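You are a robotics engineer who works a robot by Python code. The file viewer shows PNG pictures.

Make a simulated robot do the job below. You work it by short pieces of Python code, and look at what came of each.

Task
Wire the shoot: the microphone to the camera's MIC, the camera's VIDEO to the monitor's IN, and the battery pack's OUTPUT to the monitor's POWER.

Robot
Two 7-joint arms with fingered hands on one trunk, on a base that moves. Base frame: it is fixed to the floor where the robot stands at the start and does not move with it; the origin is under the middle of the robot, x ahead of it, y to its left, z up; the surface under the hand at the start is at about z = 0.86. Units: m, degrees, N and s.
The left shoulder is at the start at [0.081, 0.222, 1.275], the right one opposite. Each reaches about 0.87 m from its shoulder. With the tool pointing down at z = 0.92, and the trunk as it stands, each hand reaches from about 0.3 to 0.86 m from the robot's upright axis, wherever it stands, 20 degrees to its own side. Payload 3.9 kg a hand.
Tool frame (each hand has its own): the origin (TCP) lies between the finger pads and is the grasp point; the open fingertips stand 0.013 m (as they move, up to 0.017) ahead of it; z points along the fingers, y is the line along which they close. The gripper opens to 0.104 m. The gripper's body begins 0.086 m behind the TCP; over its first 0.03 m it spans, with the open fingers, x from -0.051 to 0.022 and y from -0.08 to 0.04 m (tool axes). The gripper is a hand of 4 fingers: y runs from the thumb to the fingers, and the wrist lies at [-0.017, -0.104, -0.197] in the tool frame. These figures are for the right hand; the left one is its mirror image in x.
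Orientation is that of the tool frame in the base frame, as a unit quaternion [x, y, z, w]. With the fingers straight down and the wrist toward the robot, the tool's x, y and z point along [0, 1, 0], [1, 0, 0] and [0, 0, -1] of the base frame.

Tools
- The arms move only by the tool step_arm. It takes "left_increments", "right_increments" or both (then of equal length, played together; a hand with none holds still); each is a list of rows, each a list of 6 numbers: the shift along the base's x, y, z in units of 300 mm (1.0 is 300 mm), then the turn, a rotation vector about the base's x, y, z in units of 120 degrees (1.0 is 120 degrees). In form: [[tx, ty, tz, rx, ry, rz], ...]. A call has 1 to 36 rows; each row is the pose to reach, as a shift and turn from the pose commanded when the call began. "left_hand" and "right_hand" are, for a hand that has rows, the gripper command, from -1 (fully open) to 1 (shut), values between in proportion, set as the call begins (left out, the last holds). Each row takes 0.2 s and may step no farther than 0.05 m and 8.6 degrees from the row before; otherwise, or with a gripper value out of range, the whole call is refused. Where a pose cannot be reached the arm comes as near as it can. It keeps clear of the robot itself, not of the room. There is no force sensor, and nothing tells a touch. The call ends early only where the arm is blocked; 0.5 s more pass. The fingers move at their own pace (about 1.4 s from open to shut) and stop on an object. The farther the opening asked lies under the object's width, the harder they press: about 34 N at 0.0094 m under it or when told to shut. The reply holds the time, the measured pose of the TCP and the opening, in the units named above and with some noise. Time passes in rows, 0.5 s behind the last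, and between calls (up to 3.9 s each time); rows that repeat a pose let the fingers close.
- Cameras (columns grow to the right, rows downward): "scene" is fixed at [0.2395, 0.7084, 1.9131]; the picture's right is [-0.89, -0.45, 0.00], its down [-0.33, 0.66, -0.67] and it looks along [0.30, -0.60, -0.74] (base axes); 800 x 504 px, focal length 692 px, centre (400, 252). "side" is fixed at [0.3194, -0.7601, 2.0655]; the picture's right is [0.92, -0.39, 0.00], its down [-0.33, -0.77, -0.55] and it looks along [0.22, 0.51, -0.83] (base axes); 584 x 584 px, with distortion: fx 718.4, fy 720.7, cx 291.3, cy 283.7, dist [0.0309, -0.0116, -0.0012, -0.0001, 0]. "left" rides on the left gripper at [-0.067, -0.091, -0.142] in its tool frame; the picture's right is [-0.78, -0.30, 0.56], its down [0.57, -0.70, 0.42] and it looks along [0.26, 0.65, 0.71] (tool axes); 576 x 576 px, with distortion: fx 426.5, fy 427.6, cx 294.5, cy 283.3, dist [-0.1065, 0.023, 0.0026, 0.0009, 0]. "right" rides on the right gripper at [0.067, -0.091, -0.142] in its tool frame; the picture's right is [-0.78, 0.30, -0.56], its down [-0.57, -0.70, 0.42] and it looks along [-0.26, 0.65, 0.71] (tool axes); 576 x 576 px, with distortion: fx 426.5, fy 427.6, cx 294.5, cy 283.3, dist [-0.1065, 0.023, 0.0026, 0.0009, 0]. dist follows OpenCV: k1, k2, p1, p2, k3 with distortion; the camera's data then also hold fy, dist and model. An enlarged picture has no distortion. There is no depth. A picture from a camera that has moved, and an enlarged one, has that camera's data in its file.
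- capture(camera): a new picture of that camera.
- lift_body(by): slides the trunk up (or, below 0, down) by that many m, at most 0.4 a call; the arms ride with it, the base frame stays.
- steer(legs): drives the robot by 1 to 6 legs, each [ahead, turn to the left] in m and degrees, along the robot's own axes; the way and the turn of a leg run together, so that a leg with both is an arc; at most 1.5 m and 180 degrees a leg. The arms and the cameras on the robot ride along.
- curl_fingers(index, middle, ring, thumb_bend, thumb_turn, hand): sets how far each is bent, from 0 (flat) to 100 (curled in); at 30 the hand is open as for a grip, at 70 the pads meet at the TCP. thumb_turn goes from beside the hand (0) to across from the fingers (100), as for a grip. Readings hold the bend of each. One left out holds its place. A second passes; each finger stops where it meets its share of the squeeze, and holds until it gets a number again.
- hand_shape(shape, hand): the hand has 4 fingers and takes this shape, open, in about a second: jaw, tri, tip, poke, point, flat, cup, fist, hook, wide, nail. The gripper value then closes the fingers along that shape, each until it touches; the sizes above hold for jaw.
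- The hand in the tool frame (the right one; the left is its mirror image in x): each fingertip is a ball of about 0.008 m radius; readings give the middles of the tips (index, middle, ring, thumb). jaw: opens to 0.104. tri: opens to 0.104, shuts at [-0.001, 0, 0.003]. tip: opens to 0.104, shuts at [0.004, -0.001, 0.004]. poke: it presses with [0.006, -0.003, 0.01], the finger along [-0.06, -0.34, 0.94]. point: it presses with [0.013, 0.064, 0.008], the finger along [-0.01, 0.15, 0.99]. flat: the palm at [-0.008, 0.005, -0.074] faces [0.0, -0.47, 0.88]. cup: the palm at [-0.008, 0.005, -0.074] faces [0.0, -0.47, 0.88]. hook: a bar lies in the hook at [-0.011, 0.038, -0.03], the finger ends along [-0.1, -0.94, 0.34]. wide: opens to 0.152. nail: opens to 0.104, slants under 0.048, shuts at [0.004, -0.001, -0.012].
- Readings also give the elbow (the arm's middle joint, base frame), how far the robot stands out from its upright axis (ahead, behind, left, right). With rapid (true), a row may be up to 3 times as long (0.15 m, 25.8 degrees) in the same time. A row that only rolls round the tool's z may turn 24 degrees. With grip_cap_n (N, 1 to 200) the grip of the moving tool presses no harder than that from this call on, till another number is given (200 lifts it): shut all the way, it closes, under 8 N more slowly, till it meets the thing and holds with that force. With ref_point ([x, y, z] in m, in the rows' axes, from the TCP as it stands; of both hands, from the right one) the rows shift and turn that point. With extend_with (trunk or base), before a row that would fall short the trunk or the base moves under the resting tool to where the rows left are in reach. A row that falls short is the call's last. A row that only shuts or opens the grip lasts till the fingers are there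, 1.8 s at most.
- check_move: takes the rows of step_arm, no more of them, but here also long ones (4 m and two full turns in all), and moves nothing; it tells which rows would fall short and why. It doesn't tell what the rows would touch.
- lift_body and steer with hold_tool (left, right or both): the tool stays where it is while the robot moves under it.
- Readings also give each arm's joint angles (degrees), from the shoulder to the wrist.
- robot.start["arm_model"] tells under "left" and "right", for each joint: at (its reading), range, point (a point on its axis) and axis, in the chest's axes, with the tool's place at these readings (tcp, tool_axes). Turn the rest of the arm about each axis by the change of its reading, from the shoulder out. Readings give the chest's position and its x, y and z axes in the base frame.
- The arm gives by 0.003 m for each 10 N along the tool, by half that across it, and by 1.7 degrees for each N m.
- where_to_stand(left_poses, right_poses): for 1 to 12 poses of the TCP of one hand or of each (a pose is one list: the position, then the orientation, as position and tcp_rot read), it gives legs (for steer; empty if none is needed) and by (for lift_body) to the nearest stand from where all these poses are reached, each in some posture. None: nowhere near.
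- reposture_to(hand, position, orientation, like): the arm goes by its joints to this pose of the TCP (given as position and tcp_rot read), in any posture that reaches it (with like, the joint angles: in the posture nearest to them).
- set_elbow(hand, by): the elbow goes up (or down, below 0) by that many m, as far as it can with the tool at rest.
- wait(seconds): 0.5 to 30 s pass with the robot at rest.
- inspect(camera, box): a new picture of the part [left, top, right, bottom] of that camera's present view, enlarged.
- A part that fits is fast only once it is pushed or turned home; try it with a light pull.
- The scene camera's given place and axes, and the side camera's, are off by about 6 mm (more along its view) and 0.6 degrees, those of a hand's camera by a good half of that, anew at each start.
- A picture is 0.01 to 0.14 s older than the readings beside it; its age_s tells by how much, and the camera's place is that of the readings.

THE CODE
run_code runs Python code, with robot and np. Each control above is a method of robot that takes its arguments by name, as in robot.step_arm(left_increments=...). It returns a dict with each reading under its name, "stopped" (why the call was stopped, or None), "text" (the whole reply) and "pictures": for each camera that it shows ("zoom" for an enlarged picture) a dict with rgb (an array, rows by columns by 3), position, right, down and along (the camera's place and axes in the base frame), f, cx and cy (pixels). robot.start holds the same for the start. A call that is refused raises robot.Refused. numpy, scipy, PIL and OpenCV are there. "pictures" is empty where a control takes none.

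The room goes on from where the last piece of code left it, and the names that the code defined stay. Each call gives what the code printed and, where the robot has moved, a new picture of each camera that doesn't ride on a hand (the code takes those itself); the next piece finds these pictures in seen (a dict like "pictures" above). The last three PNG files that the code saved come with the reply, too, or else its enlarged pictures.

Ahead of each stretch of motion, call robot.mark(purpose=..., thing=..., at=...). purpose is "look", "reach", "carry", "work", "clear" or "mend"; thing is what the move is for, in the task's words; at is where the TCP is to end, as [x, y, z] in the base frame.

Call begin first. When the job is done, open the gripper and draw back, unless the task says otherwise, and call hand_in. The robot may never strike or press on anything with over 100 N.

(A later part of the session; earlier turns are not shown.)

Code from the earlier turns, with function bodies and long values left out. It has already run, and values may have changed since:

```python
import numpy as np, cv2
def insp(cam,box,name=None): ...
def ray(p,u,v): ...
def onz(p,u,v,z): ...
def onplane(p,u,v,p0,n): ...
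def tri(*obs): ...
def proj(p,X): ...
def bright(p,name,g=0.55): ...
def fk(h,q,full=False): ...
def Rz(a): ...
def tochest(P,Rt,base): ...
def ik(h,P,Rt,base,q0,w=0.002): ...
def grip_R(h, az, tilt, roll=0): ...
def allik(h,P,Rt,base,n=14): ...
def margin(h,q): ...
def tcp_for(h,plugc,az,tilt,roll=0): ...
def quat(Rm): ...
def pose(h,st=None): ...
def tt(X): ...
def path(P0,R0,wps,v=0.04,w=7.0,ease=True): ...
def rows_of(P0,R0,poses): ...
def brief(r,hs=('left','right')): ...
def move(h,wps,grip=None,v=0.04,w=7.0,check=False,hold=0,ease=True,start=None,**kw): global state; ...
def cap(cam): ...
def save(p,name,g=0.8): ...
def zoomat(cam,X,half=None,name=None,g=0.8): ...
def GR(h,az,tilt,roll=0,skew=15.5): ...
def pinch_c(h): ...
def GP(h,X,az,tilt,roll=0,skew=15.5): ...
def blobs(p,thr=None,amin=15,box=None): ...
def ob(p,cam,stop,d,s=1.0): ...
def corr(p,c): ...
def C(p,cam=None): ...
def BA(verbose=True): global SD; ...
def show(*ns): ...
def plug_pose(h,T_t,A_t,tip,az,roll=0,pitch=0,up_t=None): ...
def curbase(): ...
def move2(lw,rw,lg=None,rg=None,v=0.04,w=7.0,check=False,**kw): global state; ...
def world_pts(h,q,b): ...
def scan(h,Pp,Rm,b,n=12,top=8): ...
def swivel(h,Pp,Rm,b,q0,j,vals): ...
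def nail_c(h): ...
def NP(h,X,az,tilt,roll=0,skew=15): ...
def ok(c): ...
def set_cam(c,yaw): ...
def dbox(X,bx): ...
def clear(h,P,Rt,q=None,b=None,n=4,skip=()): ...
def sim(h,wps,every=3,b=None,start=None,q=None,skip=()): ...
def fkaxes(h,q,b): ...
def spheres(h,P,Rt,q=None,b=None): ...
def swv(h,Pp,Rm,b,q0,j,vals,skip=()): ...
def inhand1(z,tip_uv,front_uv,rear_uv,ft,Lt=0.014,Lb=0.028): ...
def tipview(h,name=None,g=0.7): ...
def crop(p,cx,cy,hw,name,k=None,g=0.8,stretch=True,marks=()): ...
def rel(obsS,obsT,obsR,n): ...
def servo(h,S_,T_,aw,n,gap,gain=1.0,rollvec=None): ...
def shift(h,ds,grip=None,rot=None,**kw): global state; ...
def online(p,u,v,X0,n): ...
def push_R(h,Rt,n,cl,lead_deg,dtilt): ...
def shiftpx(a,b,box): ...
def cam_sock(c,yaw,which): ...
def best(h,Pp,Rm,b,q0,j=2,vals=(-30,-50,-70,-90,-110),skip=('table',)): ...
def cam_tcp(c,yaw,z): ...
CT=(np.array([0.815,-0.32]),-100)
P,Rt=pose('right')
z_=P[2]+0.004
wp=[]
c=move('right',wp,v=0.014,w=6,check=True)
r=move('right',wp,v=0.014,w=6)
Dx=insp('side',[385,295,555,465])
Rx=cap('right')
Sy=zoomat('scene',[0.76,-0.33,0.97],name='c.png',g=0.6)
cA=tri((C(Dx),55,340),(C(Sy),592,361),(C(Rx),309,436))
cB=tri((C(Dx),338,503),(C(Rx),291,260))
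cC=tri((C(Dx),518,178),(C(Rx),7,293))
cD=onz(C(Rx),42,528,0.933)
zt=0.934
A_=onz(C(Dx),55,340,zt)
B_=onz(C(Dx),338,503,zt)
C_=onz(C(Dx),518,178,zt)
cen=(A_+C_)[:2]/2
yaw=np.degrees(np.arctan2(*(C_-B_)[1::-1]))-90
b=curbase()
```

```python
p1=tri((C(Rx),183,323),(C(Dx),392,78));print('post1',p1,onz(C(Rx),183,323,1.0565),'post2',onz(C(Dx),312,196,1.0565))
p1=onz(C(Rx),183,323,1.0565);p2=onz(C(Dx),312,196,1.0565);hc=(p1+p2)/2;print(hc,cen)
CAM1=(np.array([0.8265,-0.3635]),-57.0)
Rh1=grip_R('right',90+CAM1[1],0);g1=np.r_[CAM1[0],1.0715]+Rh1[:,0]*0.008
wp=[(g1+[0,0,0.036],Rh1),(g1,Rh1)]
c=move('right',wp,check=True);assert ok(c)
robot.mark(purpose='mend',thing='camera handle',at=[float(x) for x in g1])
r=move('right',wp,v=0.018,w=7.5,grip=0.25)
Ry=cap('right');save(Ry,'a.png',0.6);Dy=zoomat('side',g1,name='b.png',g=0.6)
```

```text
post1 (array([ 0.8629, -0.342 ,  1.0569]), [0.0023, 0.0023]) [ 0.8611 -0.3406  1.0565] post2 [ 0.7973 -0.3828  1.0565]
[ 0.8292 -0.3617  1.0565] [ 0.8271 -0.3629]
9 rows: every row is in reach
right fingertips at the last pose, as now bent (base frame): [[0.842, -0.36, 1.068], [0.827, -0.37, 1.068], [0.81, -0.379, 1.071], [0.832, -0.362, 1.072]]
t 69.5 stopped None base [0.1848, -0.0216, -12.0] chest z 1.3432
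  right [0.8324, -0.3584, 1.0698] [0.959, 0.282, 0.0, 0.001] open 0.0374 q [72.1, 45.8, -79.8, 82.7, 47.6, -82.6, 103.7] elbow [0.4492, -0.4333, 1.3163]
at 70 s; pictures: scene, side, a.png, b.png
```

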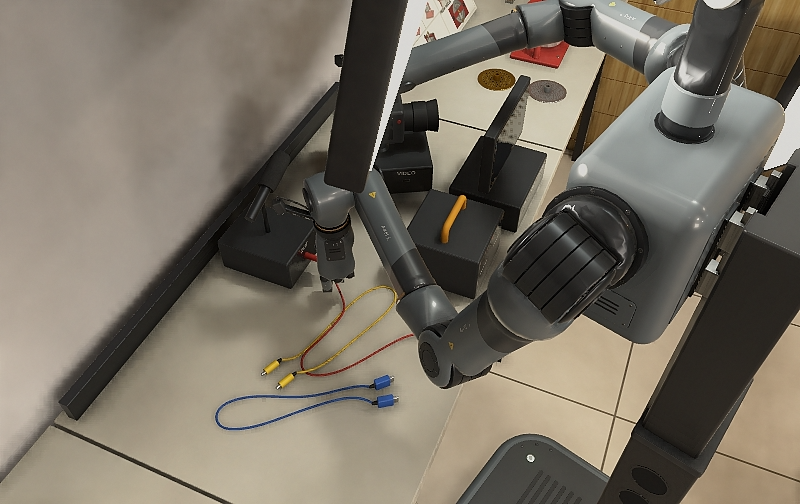

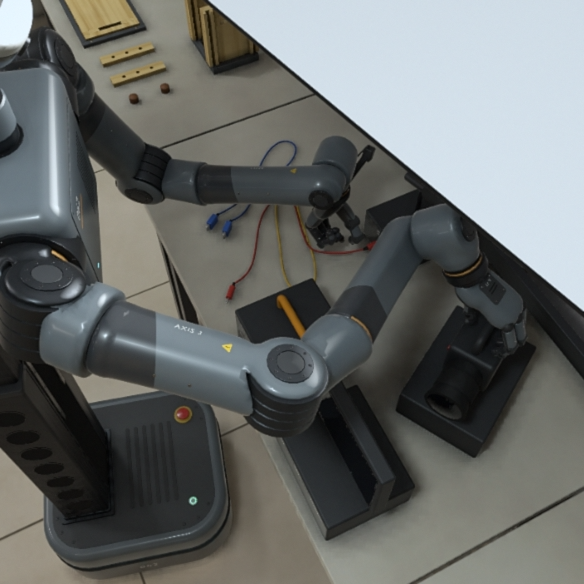

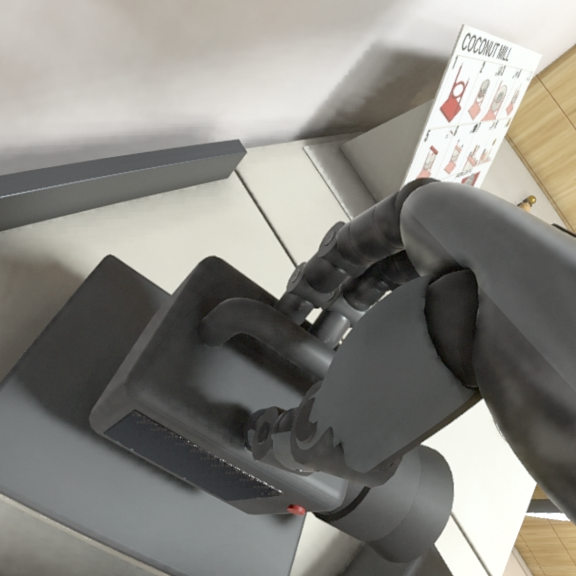

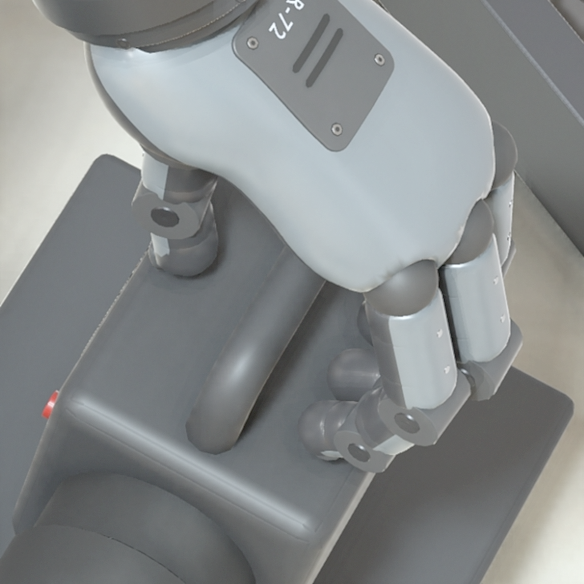

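```python
def cam_move(c0,y0,keys,lift,v=0.014,w=6.5,check=False):
    P,Rt=pose('right');off=P[:2]-c0
    def tp(c,y,dz):
        d=Rz(y-y0);return np.r_[np.array(c)+d[:2,:2]@off,P[2]+dz],d@Rt
    ps=[tp(c0,y0,lift*k) for k in(0.35,0.7,0.92)]
    ps+=path(*tp(c0,y0,lift),[tp(c,y,lift) for c,y in keys],v,w)
    c,y=keys[-1];ps+=[tp(c,y,lift*k) for k in(0.75,0.45,0.1,0.0)]
    return rows_of(P,Rt,ps),ps[-1][0]
rows,pe=cam_move(CAM1[0],CAM1[1],[(CT[0],CT[1])],0.029)
c=robot.check_move(right_increments=rows);print(len(rows),c['text']);assert ok(c)
r=robot.step_arm(right_increments=[[0]*6],right_hand=1);state=r;brief(r,('right',));print(r['right_fingertips'])
robot.mark(purpose='carry',thing='camera (turn its sockets to the open side)',at=[float(x) for x in pe])
r=robot.step_arm(right_increments=rows);state=r;brief(r,('right',));print(r['right_fingertips'])
Dx=insp('side',[385,270,555,440]);Dx['cam']='side';bright(Dx,'a.png',0.6)
Rx=cap('right');save(Rx,'b.png',0.6);Rx['cam']='right'
```

```text
15 every row is in reach
right fingertips at the last pose, as now bent (base frame): [[0.827, -0.349, 1.068], [0.807, -0.346, 1.068], [0.787, -0.343, 1.071], [0.828, -0.293, 1.069]]
t 72.2 stopped None base [0.1848, -0.0216, -12.0] chest z 1.3439
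  right [0.8325, -0.3588, 1.0697] [0.959, 0.282, 0.0, 0.001] open 0.0 q [72.0, 45.8, -79.8, 82.8, 47.5, -82.6, 103.8] elbow [0.4487, -0.4327, 1.318]
[[0.0069, 0.0055, 0.0031], [-0.0113, 0.0015, 0.0029], [-0.0307, 0.009, 0.0002], [0.0003, -0.0046, 0.0016]]
t 75.9 stopped None base [0.1849, -0.0216, -12.0] chest z 1.3442
  right [0.8269, -0.3228, 1.0723] [0.996, -0.087, -0.005, -0.002] open 0.0 q [75.7, 25.5, -74.1, 58.4, 56.0, -107.4, 132.9] elbow [0.4948, -0.3412, 1.3029]
[[0.007, 0.0057, 0.0039], [-0.0103, 0.0022, 0.0045], [-0.0307, 0.009, 0.0002], [0.0003, -0.0046, 0.0016]]
at 76 s; pictures: scene, side, a.png, b.png
```

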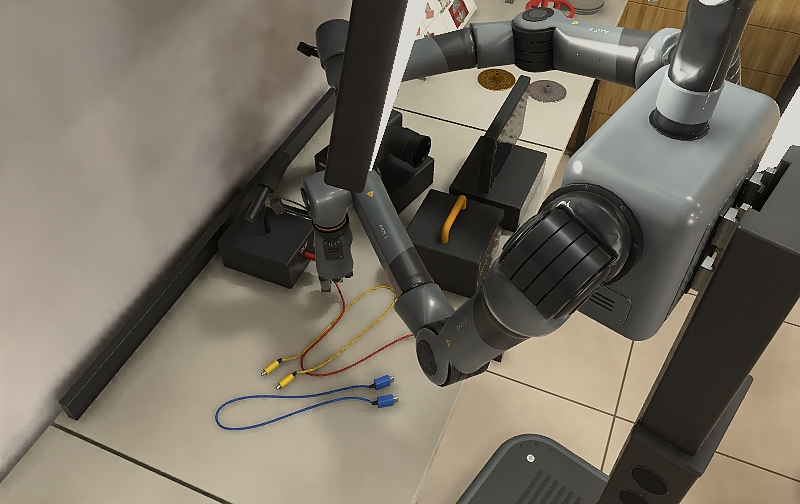

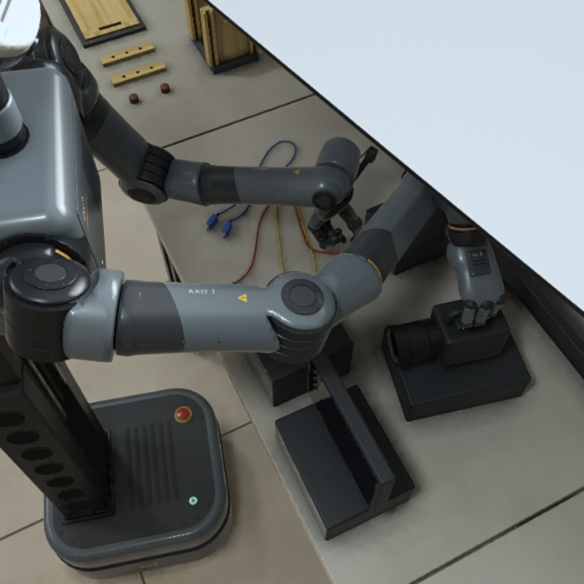

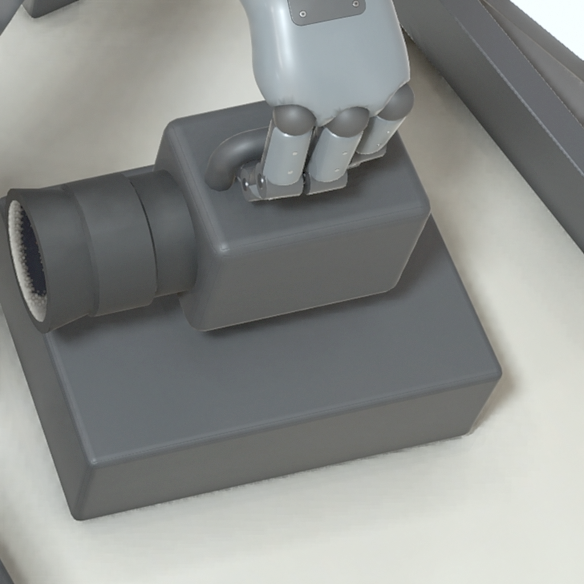

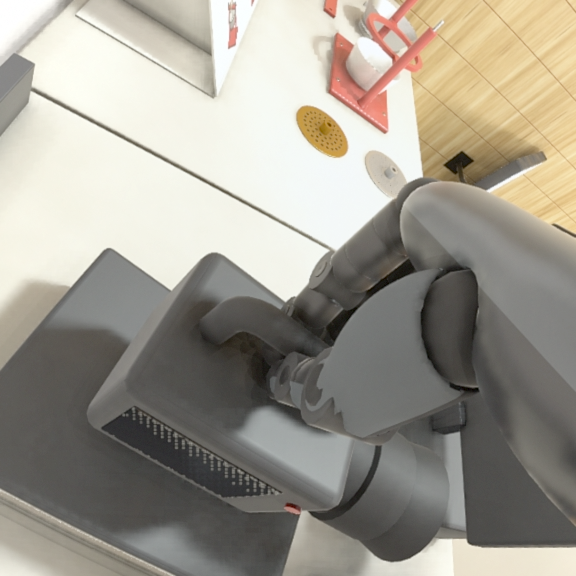

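```python
zt=0.934;B_=onz(C(Dx),91,465,zt);C_=onz(C(Dx),500,372,zt);yaw=np.degrees(np.arctan2(*(C_-B_)[1::-1]))-90
n_=np.array([np.cos(np.radians(yaw)),np.sin(np.radians(yaw))]);cen=(B_+C_)[:2]/2-n_*0.077;print(cen,yaw);CAM2=(cen,yaw);set_cam(cen,yaw)
S20=zoomat('scene',[0.71,0.16,0.866]);bright(S20,'a.png')
P,Rt=pose('right');Pl,Rl=pose('left')
rw=[(P+[0,0,0.004],Rt),(P+[0,-0.005,0.05],Rz(5)@Rt),(np.array([0.79,-0.50,1.14]),grip_R('right',70,0))]
lw=[(Pl+[-0.012,0.05,0.035],GR('left',-20,12,-20,15)),GP('left',[0.708,0.19,0.945],-107,0,0,15)]
sim('left',lw,5);c=move2(lw,rw,check=True);assert ok(c)
robot.mark(purpose='clear',thing='camera handle',at=[0.79,-0.50,1.14])
r=robot.step_arm(right_increments=[[0]*6],right_hand=0.25);state=r;print(r['right_opening'],r['right_fingertips'])
robot.mark(purpose='reach',thing='yellow plug lying across the microphone cable',at=[0.708,0.21,0.868])
r=move2(lw,rw)
L21=cap('left');L21['cam']='left';save(L21,'b.png')
```

```text
[ 0.8216 -0.3242] -99.61326536438557
0 [  20    6  -20   89   15 -105  160] 0.0 elb [0.43 0.17 1.08] [(0.05, 'idxpip', 'table'), (0.058, 'thumb', 'mic'), (0.059, 'ringpip', 'table')]
5 [  21   19  -31   98   13 -111  137] 0.0 elb [0.44 0.22 1.09] [(0.069, 'idxpip', 'mic'), (0.089, 'hcam', 'boom2'), (0.09, 'thumb', 'mic')]
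10 [ 14  37 -37 112  12 -98 111] 0.0 elb [0.42 0.31 1.12] [(0.093, 'idxpip', 'mic'), (0.099, 'ringpip', 'table'), (0.104, 'idxpip', 'table')]
15 [  3  58 -37 122  13 -74  86] 0.0 elb [0.39 0.4  1.18] [(0.107, 'ringpip', 'table'), (0.111, 'idxpip', 'table'), (0.125, 'thumb', 'table')]
19 [ -5  72 -34 124  14 -53  72] 0.0 elb [0.36 0.45 1.24] [(0.111, 'ringpip', 'table'), (0.112, 'idxpip', 'table'), (0.122, 'thumb', 'table')]
20 every row is in reach
left fingertips at the last pose, as now bent (base frame): [[0.723, 0.185, 0.964], [0.701, 0.206, 0.999], [0.699, 0.225, 1.007], [0.685, 0.195, 0.966]]
right fingertips at the last pose, as now bent (base frame): [[0.794, -0.494, 1.135], [0.784, -0.509, 1.135], [0.784, -0.529, 1.139], [0.781, -0.496, 1.137]]
0.04 [[0.0089, 0.0262, 0.0045], [-0.0113, 0.0274, 0.0034], [-0.0325, 0.0272, -0.0005], [0.0002, -0.0289, 0.003]]
t 82.6 stopped None base [0.1848, -0.0216, -12.0] chest z 1.3405
  left [0.7108, 0.1944, 0.9501] [0.72, 0.694, 0.002, -0.002] open 0.0236 q [-4.3, 72.9, -34.3, 124.5, 14.6, -53.8, 72.6] elbow [0.3617, 0.4464, 1.2421]
  right [0.7919, -0.4984, 1.1416] [0.821, 0.571, 0.0, 0.001] open 0.04 q [67.5, 75.2, -71.8, 93.6, 63.6, -54.1, 52.6] elbow [0.3387, -0.522, 1.3647]
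at 83 s; pictures: scene, side, a.png, b.png
```

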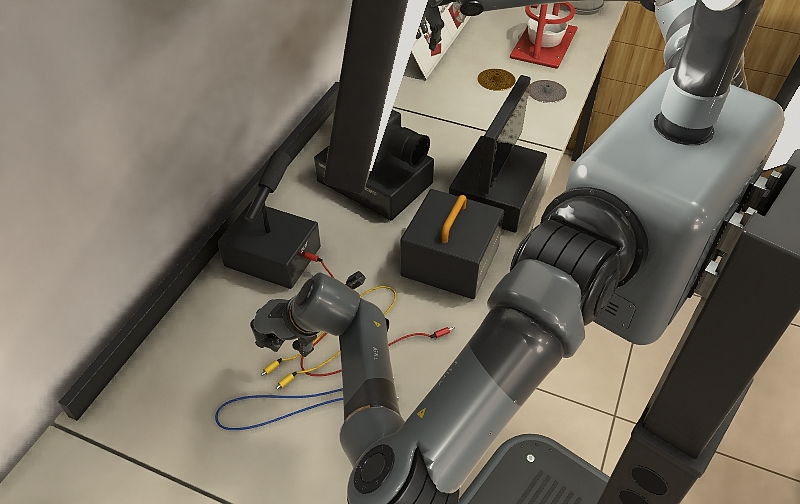

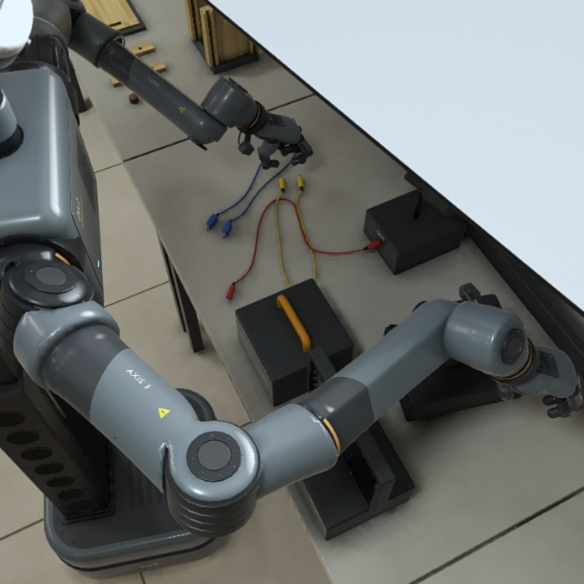

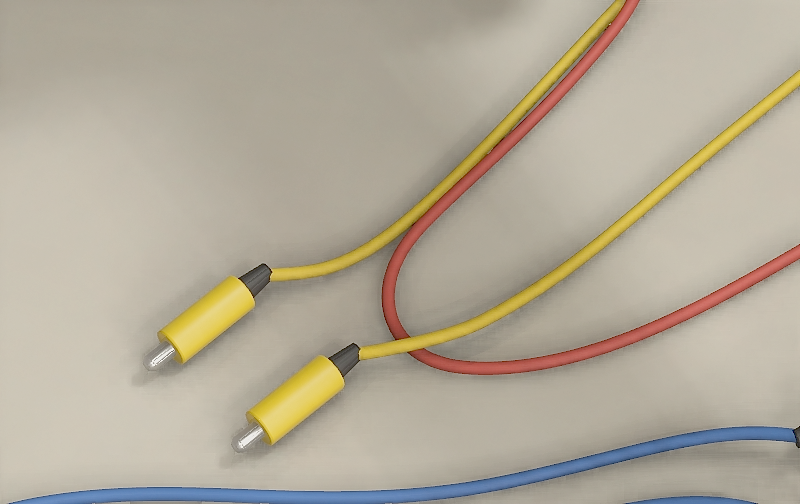

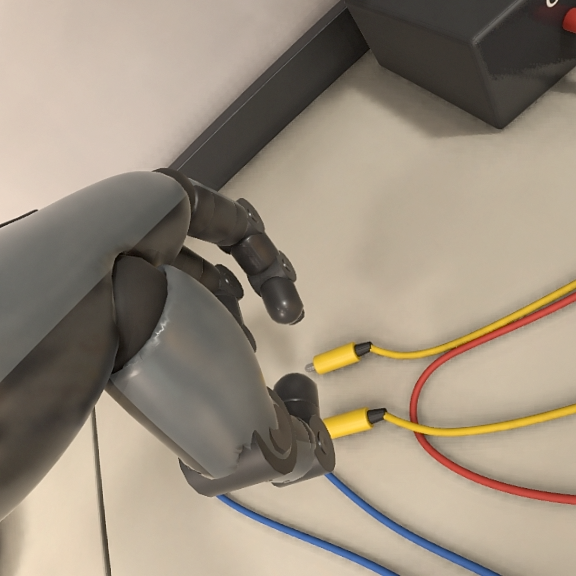

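```python
L21y=zoomat('left',[0.725,0.2,0.8665],half=60,name='a.png')
zP=0.8665
yr=onz(C(S20),358,352,zP);yt=onz(C(S20),236,446,zP);yr2=onz(C(L21),385,414,zP);print(yr,yt,yr2,onz(C(S20),271,273,zP),onz(C(L21),371,347,zP))
arch=[onz(C(S20),u,v,0.863) for u,v in[(620,20),(500,150),(410,240),(388,300),(410,350),(480,370),(600,345),(700,305),(798,252)]];print(np.round(arch,3)[:,:2].tolist())
ay=(yt-yr)/np.linalg.norm(yt-yr);azy=np.degrees(np.arctan2(ay[1],ay[0]));print(azy)
```

```text
[0.7059 0.1931 0.8665] [0.7205 0.2363 0.8665] [0.705  0.1931 0.8665] [0.7444 0.1811 0.8665] [0.744  0.1814 0.8665]
[[0.699, 0.049], [0.707, 0.109], [0.715, 0.15], [0.709, 0.172], [0.694, 0.184], [0.672, 0.18], [0.644, 0.157], [0.624, 0.131], [0.607, 0.101]]
71.3287182340738
at 83 s; pictures: a.png
```

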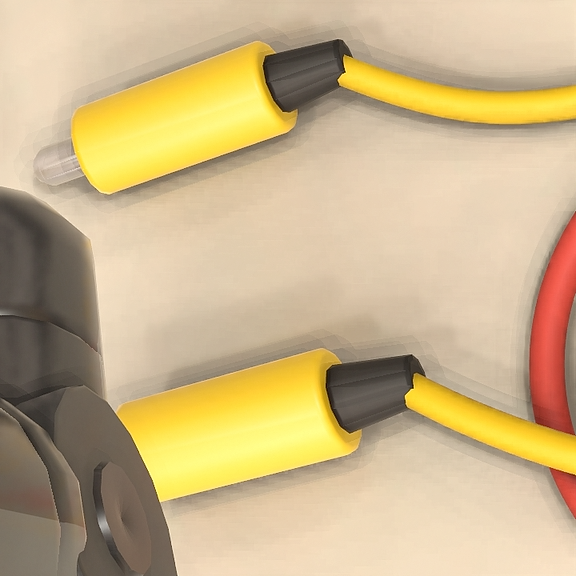

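```python
Gy=(yr+yr2)/2+ay*0.023;Gy[2]=0.8682
robot.mark(purpose='reach',thing='yellow plug lying across the microphone cable',at=[float(x) for x in Gy])
r=robot.hand_shape(shape='tip',hand='left');state=r
wp=[GP('left',Gy+[0,0,0.03],azy-180,0,0,15),GP('left',Gy,azy-180,0,0,15)]
c=move('left',wp,check=True);assert ok(c)
r=move('left',wp,v=0.013,grip=0.55);print(r['left_fingertips'])
La=tipview('left','a.png')
r=robot.step_arm(left_increments=[[0]*6],left_hand=1,grip_cap_n=6);state=r;brief(r,('left',));print(r['left_fingertips'])
Lb_=tipview('left','b.png')
```

```text
4 rows: every row is in reach
left fingertips at the last pose, as now bent (base frame): [[0.769, 0.203, 0.868], [0.709, 0.23, 0.917], [0.707, 0.25, 0.925], [0.653, 0.223, 0.871]]
t 85.8 stopped None base [0.1848, -0.0216, -12.0] chest z 1.3413
  left [0.7119, 0.218, 0.8725] [0.73, 0.684, -0.002, 0.003] open 0.0244 q [-5.4, 66.3, -38.7, 111.0, 7.8, -42.3, 70.9] elbow [0.3548, 0.4352, 1.2077]
[[-0.0083, 0.0187, 0.0044], [0.0112, -0.0039, -0.0463], [0.0303, -0.007, -0.0532], [-0.0007, -0.0201, 0.0032]]
t 87.5 stopped None base [0.1848, -0.0216, -12.0] chest z 1.3412
  left [0.7119, 0.2181, 0.8725] [0.73, 0.684, -0.001, 0.002] open 0.0084 q [-5.4, 66.4, -38.7, 111.1, 7.9, -42.4, 70.9] elbow [0.3548, 0.4352, 1.2077]
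[[-0.0083, 0.0094, 0.0036], [0.011, -0.0028, -0.0501], [0.0307, -0.0068, -0.0577], [0.0014, -0.0121, 0.0033]]
at 87 s; pictures: scene, side, a.png, b.png
```

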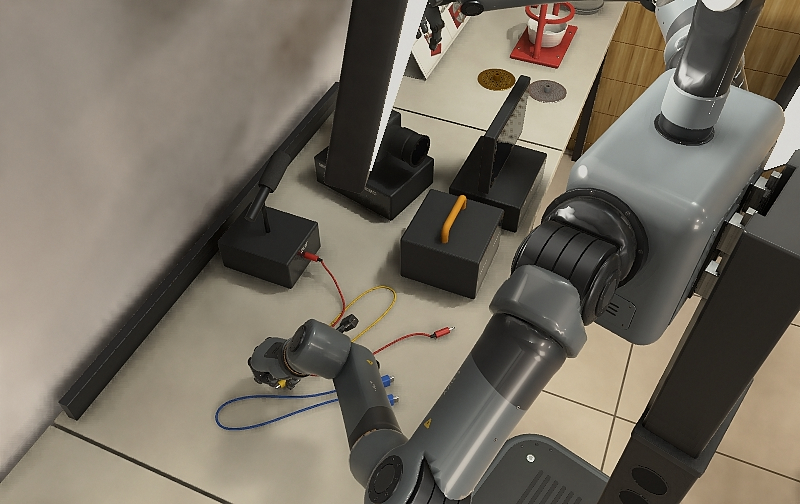

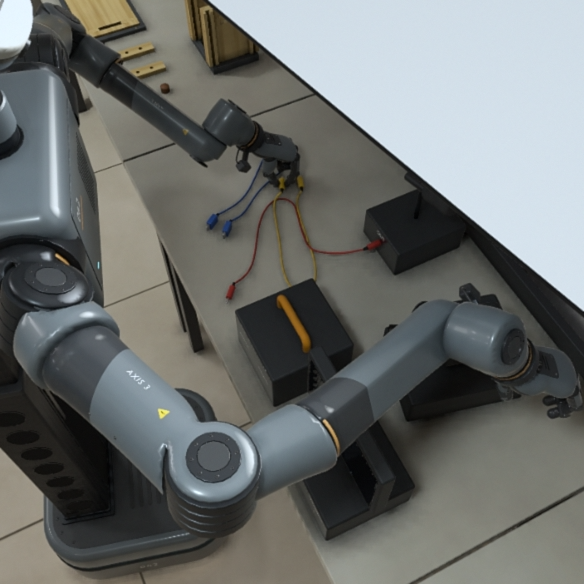

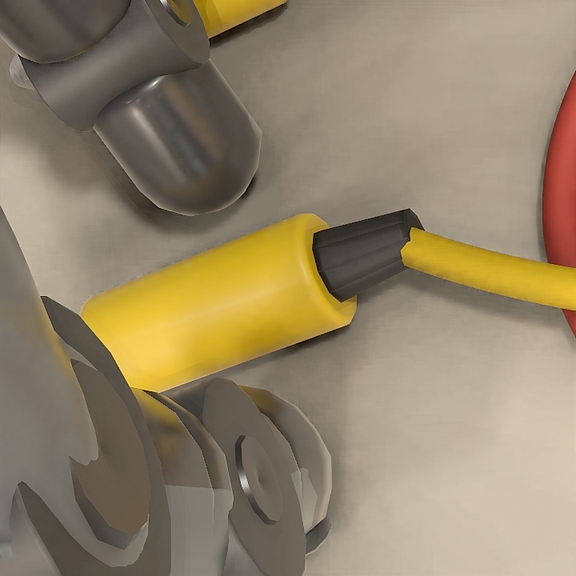

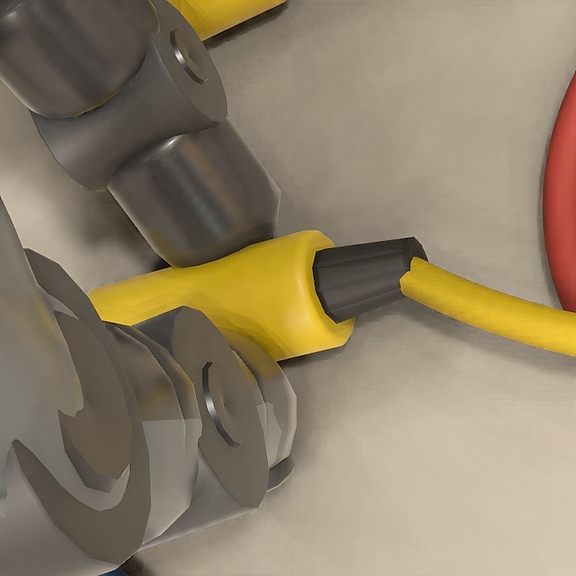

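```python
P,Rt=pose('left');R2_=Rz(8)@Rt;P2=np.array([0.660,0.104,P[2]+0.001])
wp=[(P+[-0.003,-0.008,0.018],Rt),((P+P2)/2+[0,0,0.028],Rz(4)@Rt),(P2+[0.002,0.006,0.012],R2_),(P2,R2_)]
robot.mark(purpose='carry',thing='yellow plug (off the microphone cable)',at=[float(x) for x in P2])
r=move('left',wp,v=0.025);print(r['left_fingertips']);La=tipview('left','a.png')
robot.mark(purpose='clear',thing='yellow plug',at=[float(x) for x in P2+[0,0,0.04]])
r=shift('left',[[0,0,0],[0,0,0],[0,0,0.005],[-0.002,-0.002,0.02],[-0.01,-0.008,0.045],[-0.03,-0.02,0.07]],grip=0.5)
L22=cap('left');L22['cam']='left';save(L22,'b.png');D22=zoomat('side',[0.62,0.05,0.866],half=75,name='c.png')
```

```text
t 89.6 stopped None base [0.1848, -0.0216, -12.0] chest z 1.3432
  left [0.6594, 0.104, 0.8727] [0.682, 0.732, -0.001, 0.004] open 0.0081 q [-2.6, 49.8, -47.5, 116.7, -7.9, -65.4, 80.7] elbow [0.3473, 0.3862, 1.1393]
[[-0.0083, 0.0094, 0.0036], [0.0112, -0.0022, -0.057], [0.0305, -0.0041, -0.0643], [0.0014, -0.0121, 0.0033]]
t 92.1 stopped None base [0.1848, -0.0216, -12.0] chest z 1.3417
  left [0.6297, 0.0824, 0.9437] [0.681, 0.732, -0.002, 0.003] open 0.0275 q [-2.7, 52.3, -47.2, 131.4, -6.0, -78.2, 79.8] elbow [0.3493, 0.3916, 1.1466]
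  tips [-0.009, 0.0201, 0.004] [0.0003, -0.0208, 0.0035]
at 92 s; pictures: scene, side, a.png, b.png, c.png
```

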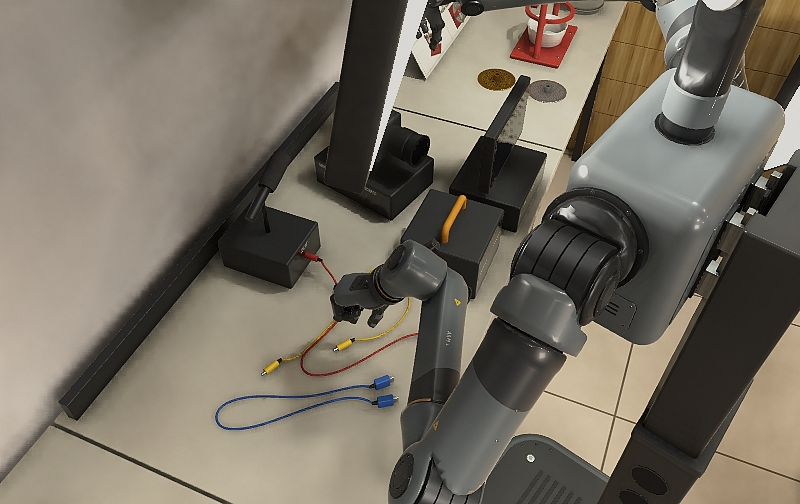

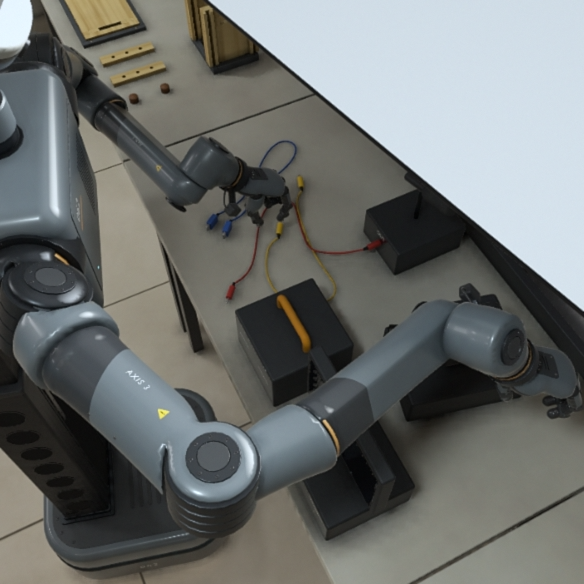

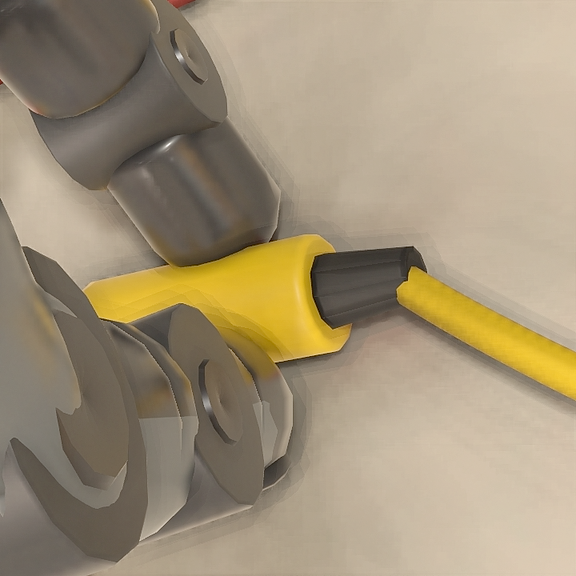

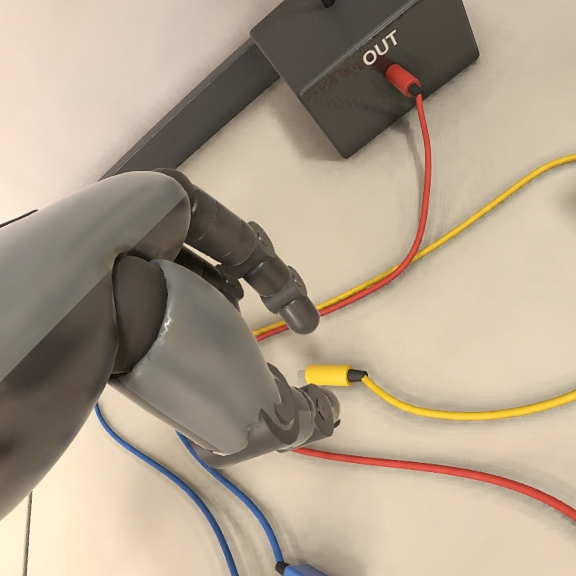

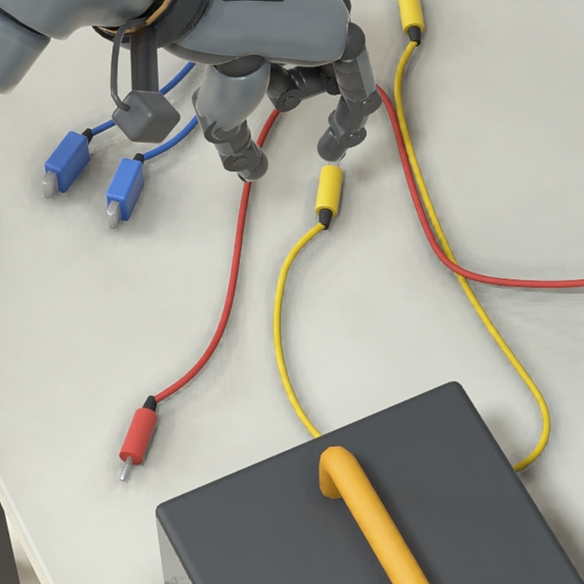

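```python
X,n=cam_sock(*CAM2,'MIC');print(X,n);b=curbase();bb=(b[0],b[1],-32,1.34)
def cl2(h,p_,r_,q,bb,k=2,skip=('table',)): return [x for x in clear(h,p_,r_,q,bb,12,skip) if x[1] not in('idxpip',)][:k]
for th in(20,25):
  for ro in(-10,0,10):
    out=[]
    for d,sk,dt in((0.048,14,0),(0.017,14,0),(0.031,24,0)):
        p_,r_=NP('left',X-n*d,CAM2[1],th+dt,ro,sk);qq,e=ik('left',p_,r_,bb,[45,15,-60,60,10,-55,90]);out.append(cl2('left',p_,r_,qq,bb,2))
    print(th,ro,np.round(qq),round(e,4),out)
r2r=onz(C(D22),152,400,0.8665);r2t=onz(C(D22),123,479,0.8665);print(r2r,r2t)
```

```text
[ 0.9134 -0.2612  0.899 ] [-0.167 -0.986  0.   ]
20 -10 [ 49.  22. -45.  44.  34. -58.  82.] 0.0 [[(-0.008, 'wrist', 'boom2'), (-0.0, 'flange', 'boom2')], [(0.004, 'hcam', 'camb'), (0.008, 'thumb', 'cam')], [(0.008, 'hcam', 'camb'), (0.016, 'thumb', 'cam')]]
20 0 [ 42.  25. -48.  54.  21. -54.  94.] 0.0 [[(0.004, 'flange', 'boom2'), (0.019, 'wrist', 'boom2')], [(0.004, 'hcam', 'camb'), (0.007, 'thumb', 'cam')], [(0.008, 'hcam', 'camb'), (0.015, 'thumb', 'cam')]]
20 10 [ 38.  26. -50.  58.   5. -49. 105.] 0.0 [[(0.018, 'flange', 'boom2'), (0.032, 'palm', 'boom2')], [(0.004, 'hcam', 'camb'), (0.006, 'thumb', 'cam')], [(0.008, 'hcam', 'camb'), (0.014, 'thumb', 'cam')]]
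25 -10 [ 46.  24. -43.  48.  35. -56.  83.] 0.0 [[(-0.015, 'wrist', 'boom2'), (-0.01, 'flange', 'boom2')], [(0.004, 'wrist', 'boom2'), (0.011, 'thumb', 'cam')], [(0.004, 'wrist', 'boom2'), (0.016, 'flange', 'boom2')]]
25 0 [ 40.  27. -46.  56.  22. -50.  94.] 0.0 [[(-0.003, 'flange', 'boom2'), (0.015, 'wrist', 'boom2')], [(0.01, 'thumb', 'cam'), (0.018, 'hcam', 'camb')], [(0.018, 'thumb', 'cam'), (0.02, 'flange', 'boom2')]]
25 10 [ 36.  27. -47.  59.   6. -44. 105.] 0.0 [[(0.014, 'flange', 'boom2'), (0.035, 'palm', 'boom2')], [(0.01, 'thumb', 'cam'), (0.018, 'hcam', 'camb')], [(0.018, 'thumb', 'cam'), (0.022, 'hcam', 'camb')]]
[0.5234 0.0132 0.8665] [ 0.493  -0.0259  0.8665]
at 92 s; pictures: none, as the robot has not moved
```

```python
ax=(r2t-r2r)/np.linalg.norm(r2t-r2r);az=np.degrees(np.arctan2(ax[1],ax[0]));G=r2t-ax*0.033;G[2]=0.868
robot.mark(purpose='reach',thing='second microphone cable plug',at=[float(x) for x in G])
wp=[NP('left',G+[0.03,0.03,0.06],az+8,16,0,15),NP('left',G+[0,0,0.022],az,21,0,15)]
sim('left',wp+[NP('left',G,az,21,0,15)],4);c=move('left',wp+[NP('left',G,az,21,0,15)],check=True);assert ok(c)
r=robot.hand_shape(shape='nail',hand='left');state=r
r=move('left',wp,v=0.025,grip=0.56);print(r['left_fingertips'])
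L23=zoomat('left',G+ax*0.008,half=72,name='a.png')
```

```text
0 [ -5  54 -47 134  -6 -75  79] 0.0 elb [0.34 0.4  1.15] [(0.104, 'ringpip', 'table'), (0.107, 'idxpip', 'table'), (0.118, 'thumb', 'table')]
4 [-12  57 -54 132  -4 -46  72] 0.0 elb [0.31 0.41 1.17] [(0.042, 'ringpip', 'table'), (0.056, 'idxpip', 'table'), (0.07, 'thumb', 'table')]
6 [-11  54 -57 124  -3 -39  70] 0.0 elb [0.31 0.4  1.15] [(0.001, 'ringpip', 'table'), (0.017, 'idxpip', 'table'), (0.03, 'thumb', 'table')]
7 rows: every row is in reach
left fingertips at the last pose, as now bent (base frame): [[0.527, -0.015, 0.851], [0.524, 0.026, 0.893], [0.529, 0.046, 0.894], [0.493, 0.01, 0.852]]
t 95.1 stopped None base [0.1848, -0.0216, -12.0] chest z 1.341
  left [0.5136, 0.0012, 0.8752] [0.817, 0.548, -0.172, 0.058] open 0.0239 q [-10.6, 55.3, -56.0, 128.3, -1.9, -42.6, 70.0] elbow [0.3113, 0.4094, 1.1575]
[[-0.0092, 0.0154, -0.0121], [0.0109, -0.0048, -0.0471], [0.03, -0.0068, -0.0548], [-0.0014, -0.021, -0.0123]]
at 95 s; pictures: scene, side, a.png
```

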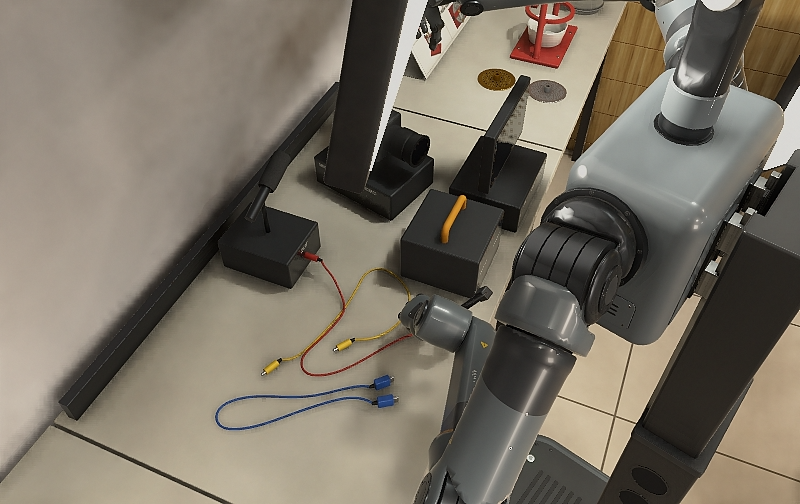

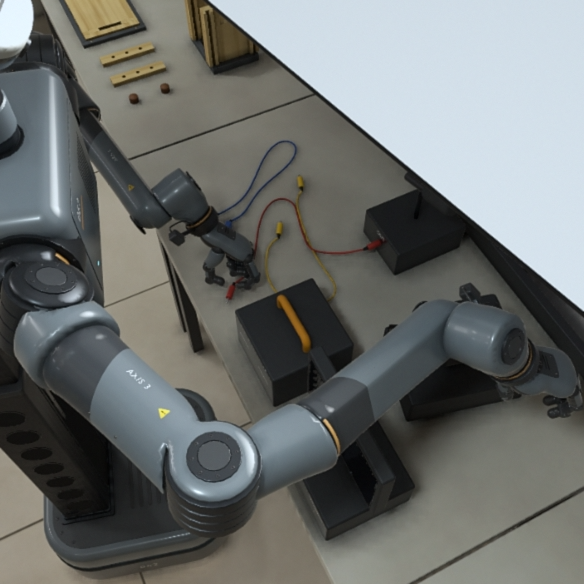

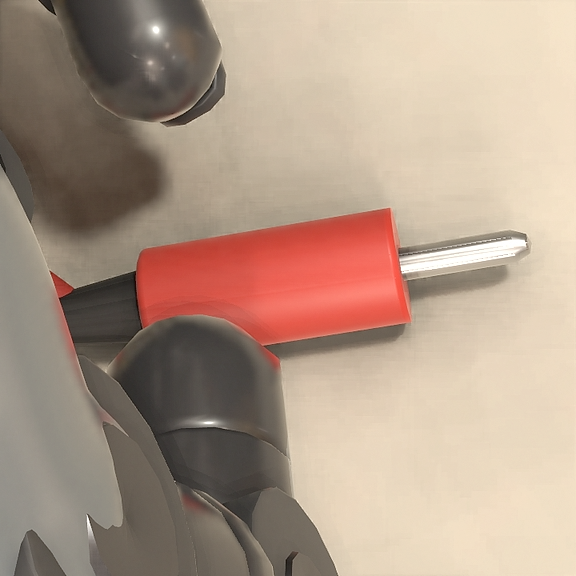

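```python
# fuse the noisy position readings with the commanded steps (free air only)
EST={}
def est_reset(h): EST[h]=[np.array(state[h+'_position'],float),0.0006**2]
def est_step(h,d):
    x,v=EST[h];x=x+d;v=v+(0.00025+0.004*np.linalg.norm(d))**2;k=v/(v+0.0006**2)
    EST[h]=[x+k*(np.array(state[h+'_position'])-x),v*(1-k)]
def emove(h,wps,**kw):
    P0=EST[h][0].copy();R0=pose(h)[1];r=move(h,wps,start=(P0,R0),**kw);est_step(h,np.array(wps[-1][0])-P0);print('  est',EST[h][0],'aim',wps[-1][0]);return r
def E(z):
    """calibrated hand picture, placed by the fused position"""
    q=C(z);q['position']=q['position']+z['est']-z['pose'][0];return q
def tag(z): z['est']=EST[z['cam']][0].copy();return z
est_reset('left');tag(L23)
D23=zoomat('side',G)
q_=E(L23);Bt=onz(q_,528,242,0.8665);Rr=onz(q_,142,306,0.8665);ax=(Bt-Rr)/np.linalg.norm(Bt-Rr);az=np.degrees(np.arctan2(ax[1],ax[0]));print(Bt,az,np.linalg.norm(Bt-Rr))
G=Bt-ax*0.0335;G[2]=0.868
robot.mark(purpose='reach',thing='second microphone cable plug',at=[float(x) for x in G])
r=emove('left',[NP('left',G,az,21,0,15)],v=0.009)
L24=tag(tipview('left','a.png'))
r=robot.step_arm(left_increments=[[0]*6],left_hand=1,grip_cap_n=6);state=r;brief(r,('left',))
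P=EST['left'][0];Rt=pose('left')[1]
robot.mark(purpose='carry',thing='second microphone cable plug',at=[0.918,-0.225,0.89])
r=emove('left',[(P+[0.002,0.003,0.028],Rt)],v=0.008,ease=False);print(r['left_fingertips'])
L25=tag(tipview('left','b.png'));D25=zoomat('side',G);crop(D25,280,300,70,'c.png')
```

```text
[ 0.492  -0.0248  0.8665] -128.17629155952446 0.04199381116130475
t 96.2 stopped None base [0.1848, -0.0216, -12.0] chest z 1.341
  left [0.5122, -0.0007, 0.856] [0.822, 0.539, -0.172, 0.062] open 0.0238 q [-10.7, 53.6, -56.6, 124.3, -2.9, -39.0, 69.1] elbow [0.3096, 0.4021, 1.1499]
  est [0.5123 0.0001 0.8553] aim [0.5125 0.0011 0.8545]
t 97.0 stopped None base [0.1848, -0.0216, -12.0] chest z 1.341
  left [0.5109, -0.0006, 0.854] [0.822, 0.539, -0.173, 0.061] open 0.0158 q [-10.8, 53.5, -56.6, 124.3, -3.0, -39.1, 69.1] elbow [0.3096, 0.4021, 1.1499]
t 98.3 stopped None base [0.1848, -0.0216, -12.0] chest z 1.3412
  left [0.5146, 0.0023, 0.8819] [0.821, 0.54, -0.172, 0.061] open 0.0066 q [-9.6, 57.5, -56.4, 129.6, -1.0, -41.8, 70.5] elbow [0.3202, 0.4124, 1.1673]
  est [0.5144 0.0027 0.8826] aim [0.5143 0.0031 0.8833]
[[-0.0081, 0.0088, -0.0114], [0.0104, -0.0029, -0.0519], [0.03, -0.0056, -0.0594], [-0.0004, -0.014, -0.0129]]
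c.png origin 210 230 scale 5
at 98 s; pictures: scene, side, a.png, b.png, c.png
```

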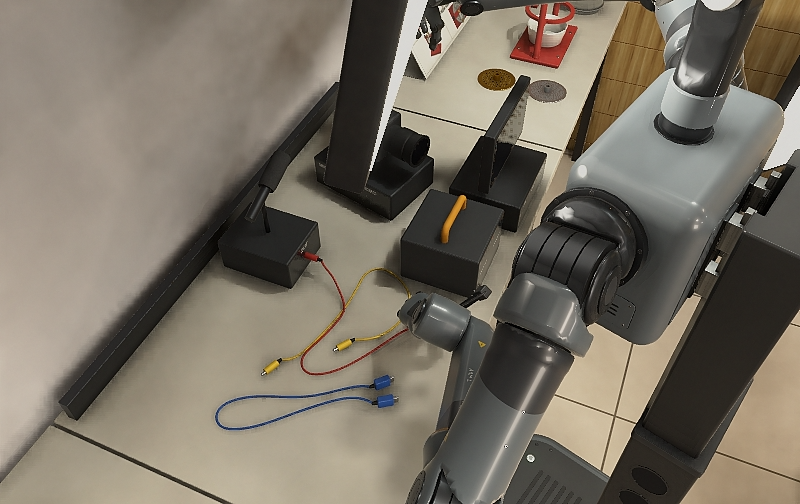

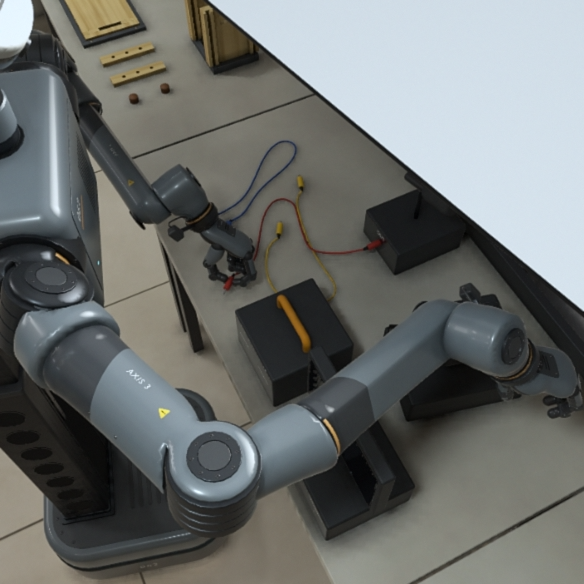

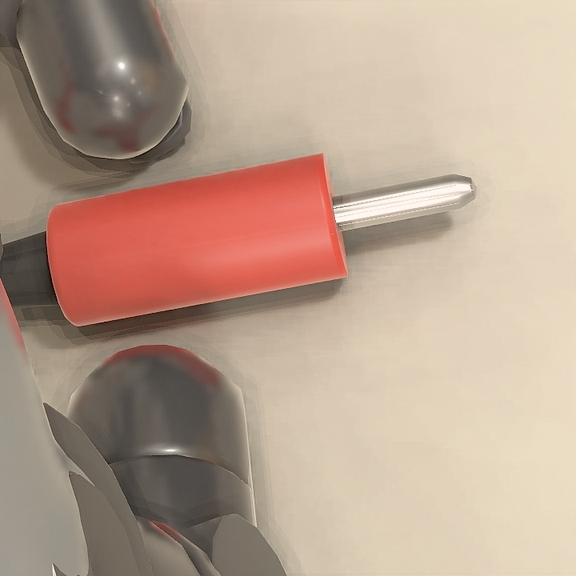

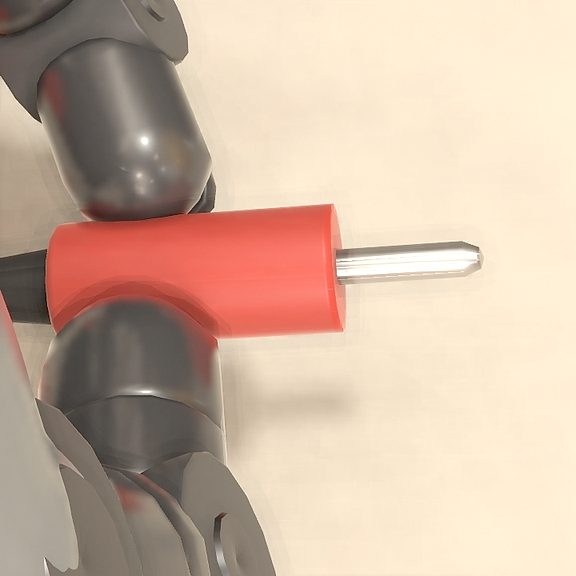

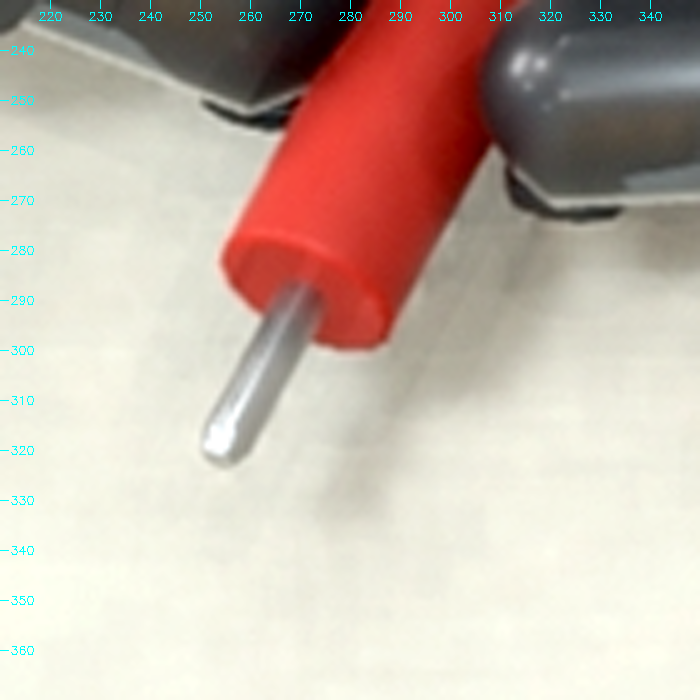

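```python
u0=proj(C(D23),Bt);print('pred tip in D23',u0);crop(D23,u0[0]+15,u0[1]-25,50,'a.png',marks=[u0]);crop(D25,295,255,80,'b.png')
print(onz(E(L24),473,189,0.8665),Bt)
```

```text
pred tip in D23 [267.7305 366.3618]
a.png origin 232 291 scale 7
b.png origin 215 175 scale 4
[ 0.4919 -0.0259  0.8665] [ 0.492  -0.0248  0.8665]
at 98 s; pictures: a.png, b.png
```

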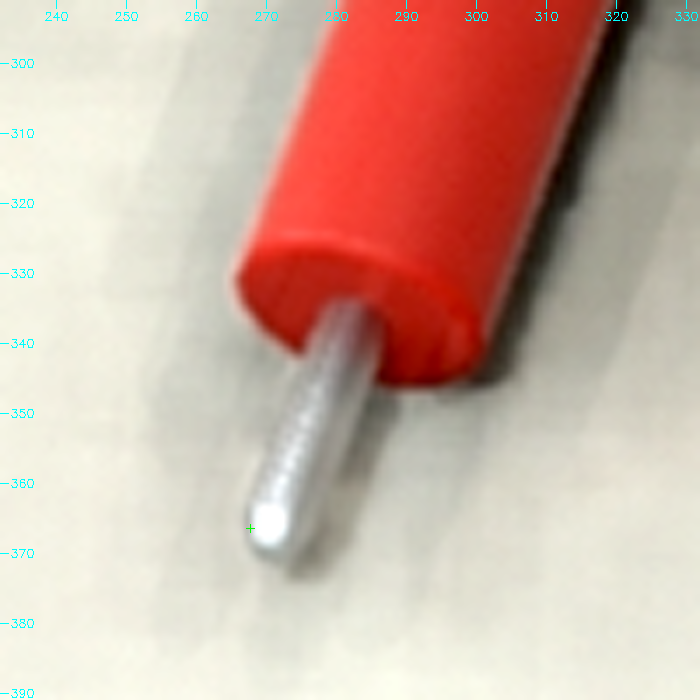

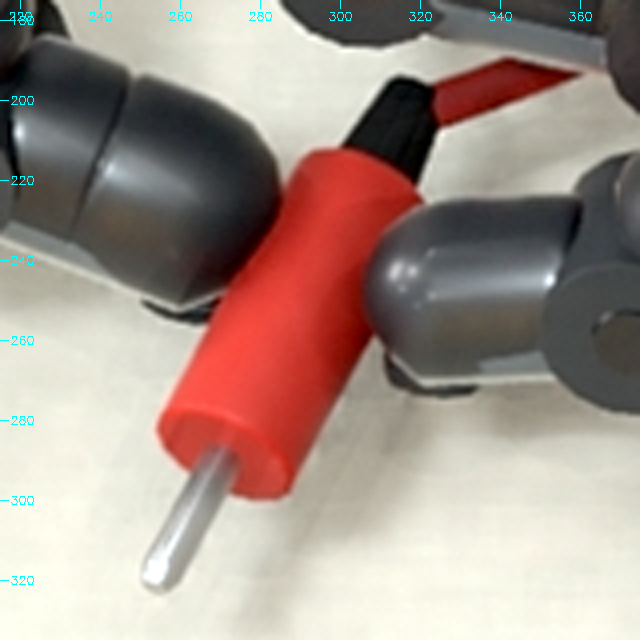

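```python
P=EST['left'][0];Rt=pose('left')[1];a=E(L25);bb=C(D25)
for du in(0,-3.8):
    tp,e1=tri((a,480,257),(bb,254.2+du,320.3));fr,e2=tri((a,338,268),(bb,271.5+du,288.5))
    na=np.cross(ray(a,480,257)[1],ray(a,50,288)[1]);nb=np.cross(ray(bb,254.2+du,320.3)[1],ray(bb,319+du,199)[1]);aw=np.cross(na,nb);aw/=np.linalg.norm(aw);aw*=np.sign(aw@(tp-fr))
    T_t=Rt.T@(tp-P);A_t=Rt.T@aw;print(du,T_t,A_t,e1,'pin',np.linalg.norm(tp-fr),'axis at pinch',T_t-A_t*0.0335,'pitch',np.degrees(np.arcsin(aw[2])))
    if du==0: T0=T_t
T_t=(T0+T_t)/2;print(T_t)
wp=[plug_pose('left',T_t,A_t,[0.56,0.0,0.97],-115,0),plug_pose('left',T_t,A_t,[0.72,0.04,1.02],-85,4)]
sim('left',wp,4);c=move('left',wp,check=True)
```

```text
0 [-0.0305 -0.0135  0.0033] [-0.8641 -0.3511  0.3606] [0.0001, 0.0001] pin 0.01351531411106429 axis at pinch [-0.0015 -0.0017 -0.0088] pitch -0.29546594266691484
-3.8 [-0.0309 -0.0143  0.0027] [-0.864  -0.3508  0.3611] [0.0005, 0.0005] pin 0.013429374290957365 axis at pinch [-0.0019 -0.0026 -0.0094] pitch -0.32523933479207046
[-0.0307 -0.0139  0.003 ]
0 [-11  58 -54 132  -1 -44  73] 0.0 elb [0.32 0.42 1.17] [(0.044, 'ringpip', 'table'), (0.06, 'idxpip', 'table'), (0.073, 'thumb', 'table')]
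4 [ -9  57 -40 140   4 -65  89] 0.0 elb [0.33 0.41 1.17] [(0.13, 'ringpip', 'table'), (0.142, 'idxpip', 'bat'), (0.146, 'idxpip', 'table')]
8 [  2  49 -34 129   6 -77  98] 0.0 elb [0.38 0.38 1.14] [(0.128, 'idxpip', 'mic'), (0.14, 'idxpip', 'boom1'), (0.15, 'ringpip', 'mic')]
9 rows: every row is in reach
left fingertips at the last pose, as now bent (base frame): [[0.728, 0.075, 1.025], [0.705, 0.1, 1.056], [0.693, 0.117, 1.055], [0.704, 0.072, 1.024]]
at 98 s; pictures: scene, side
```

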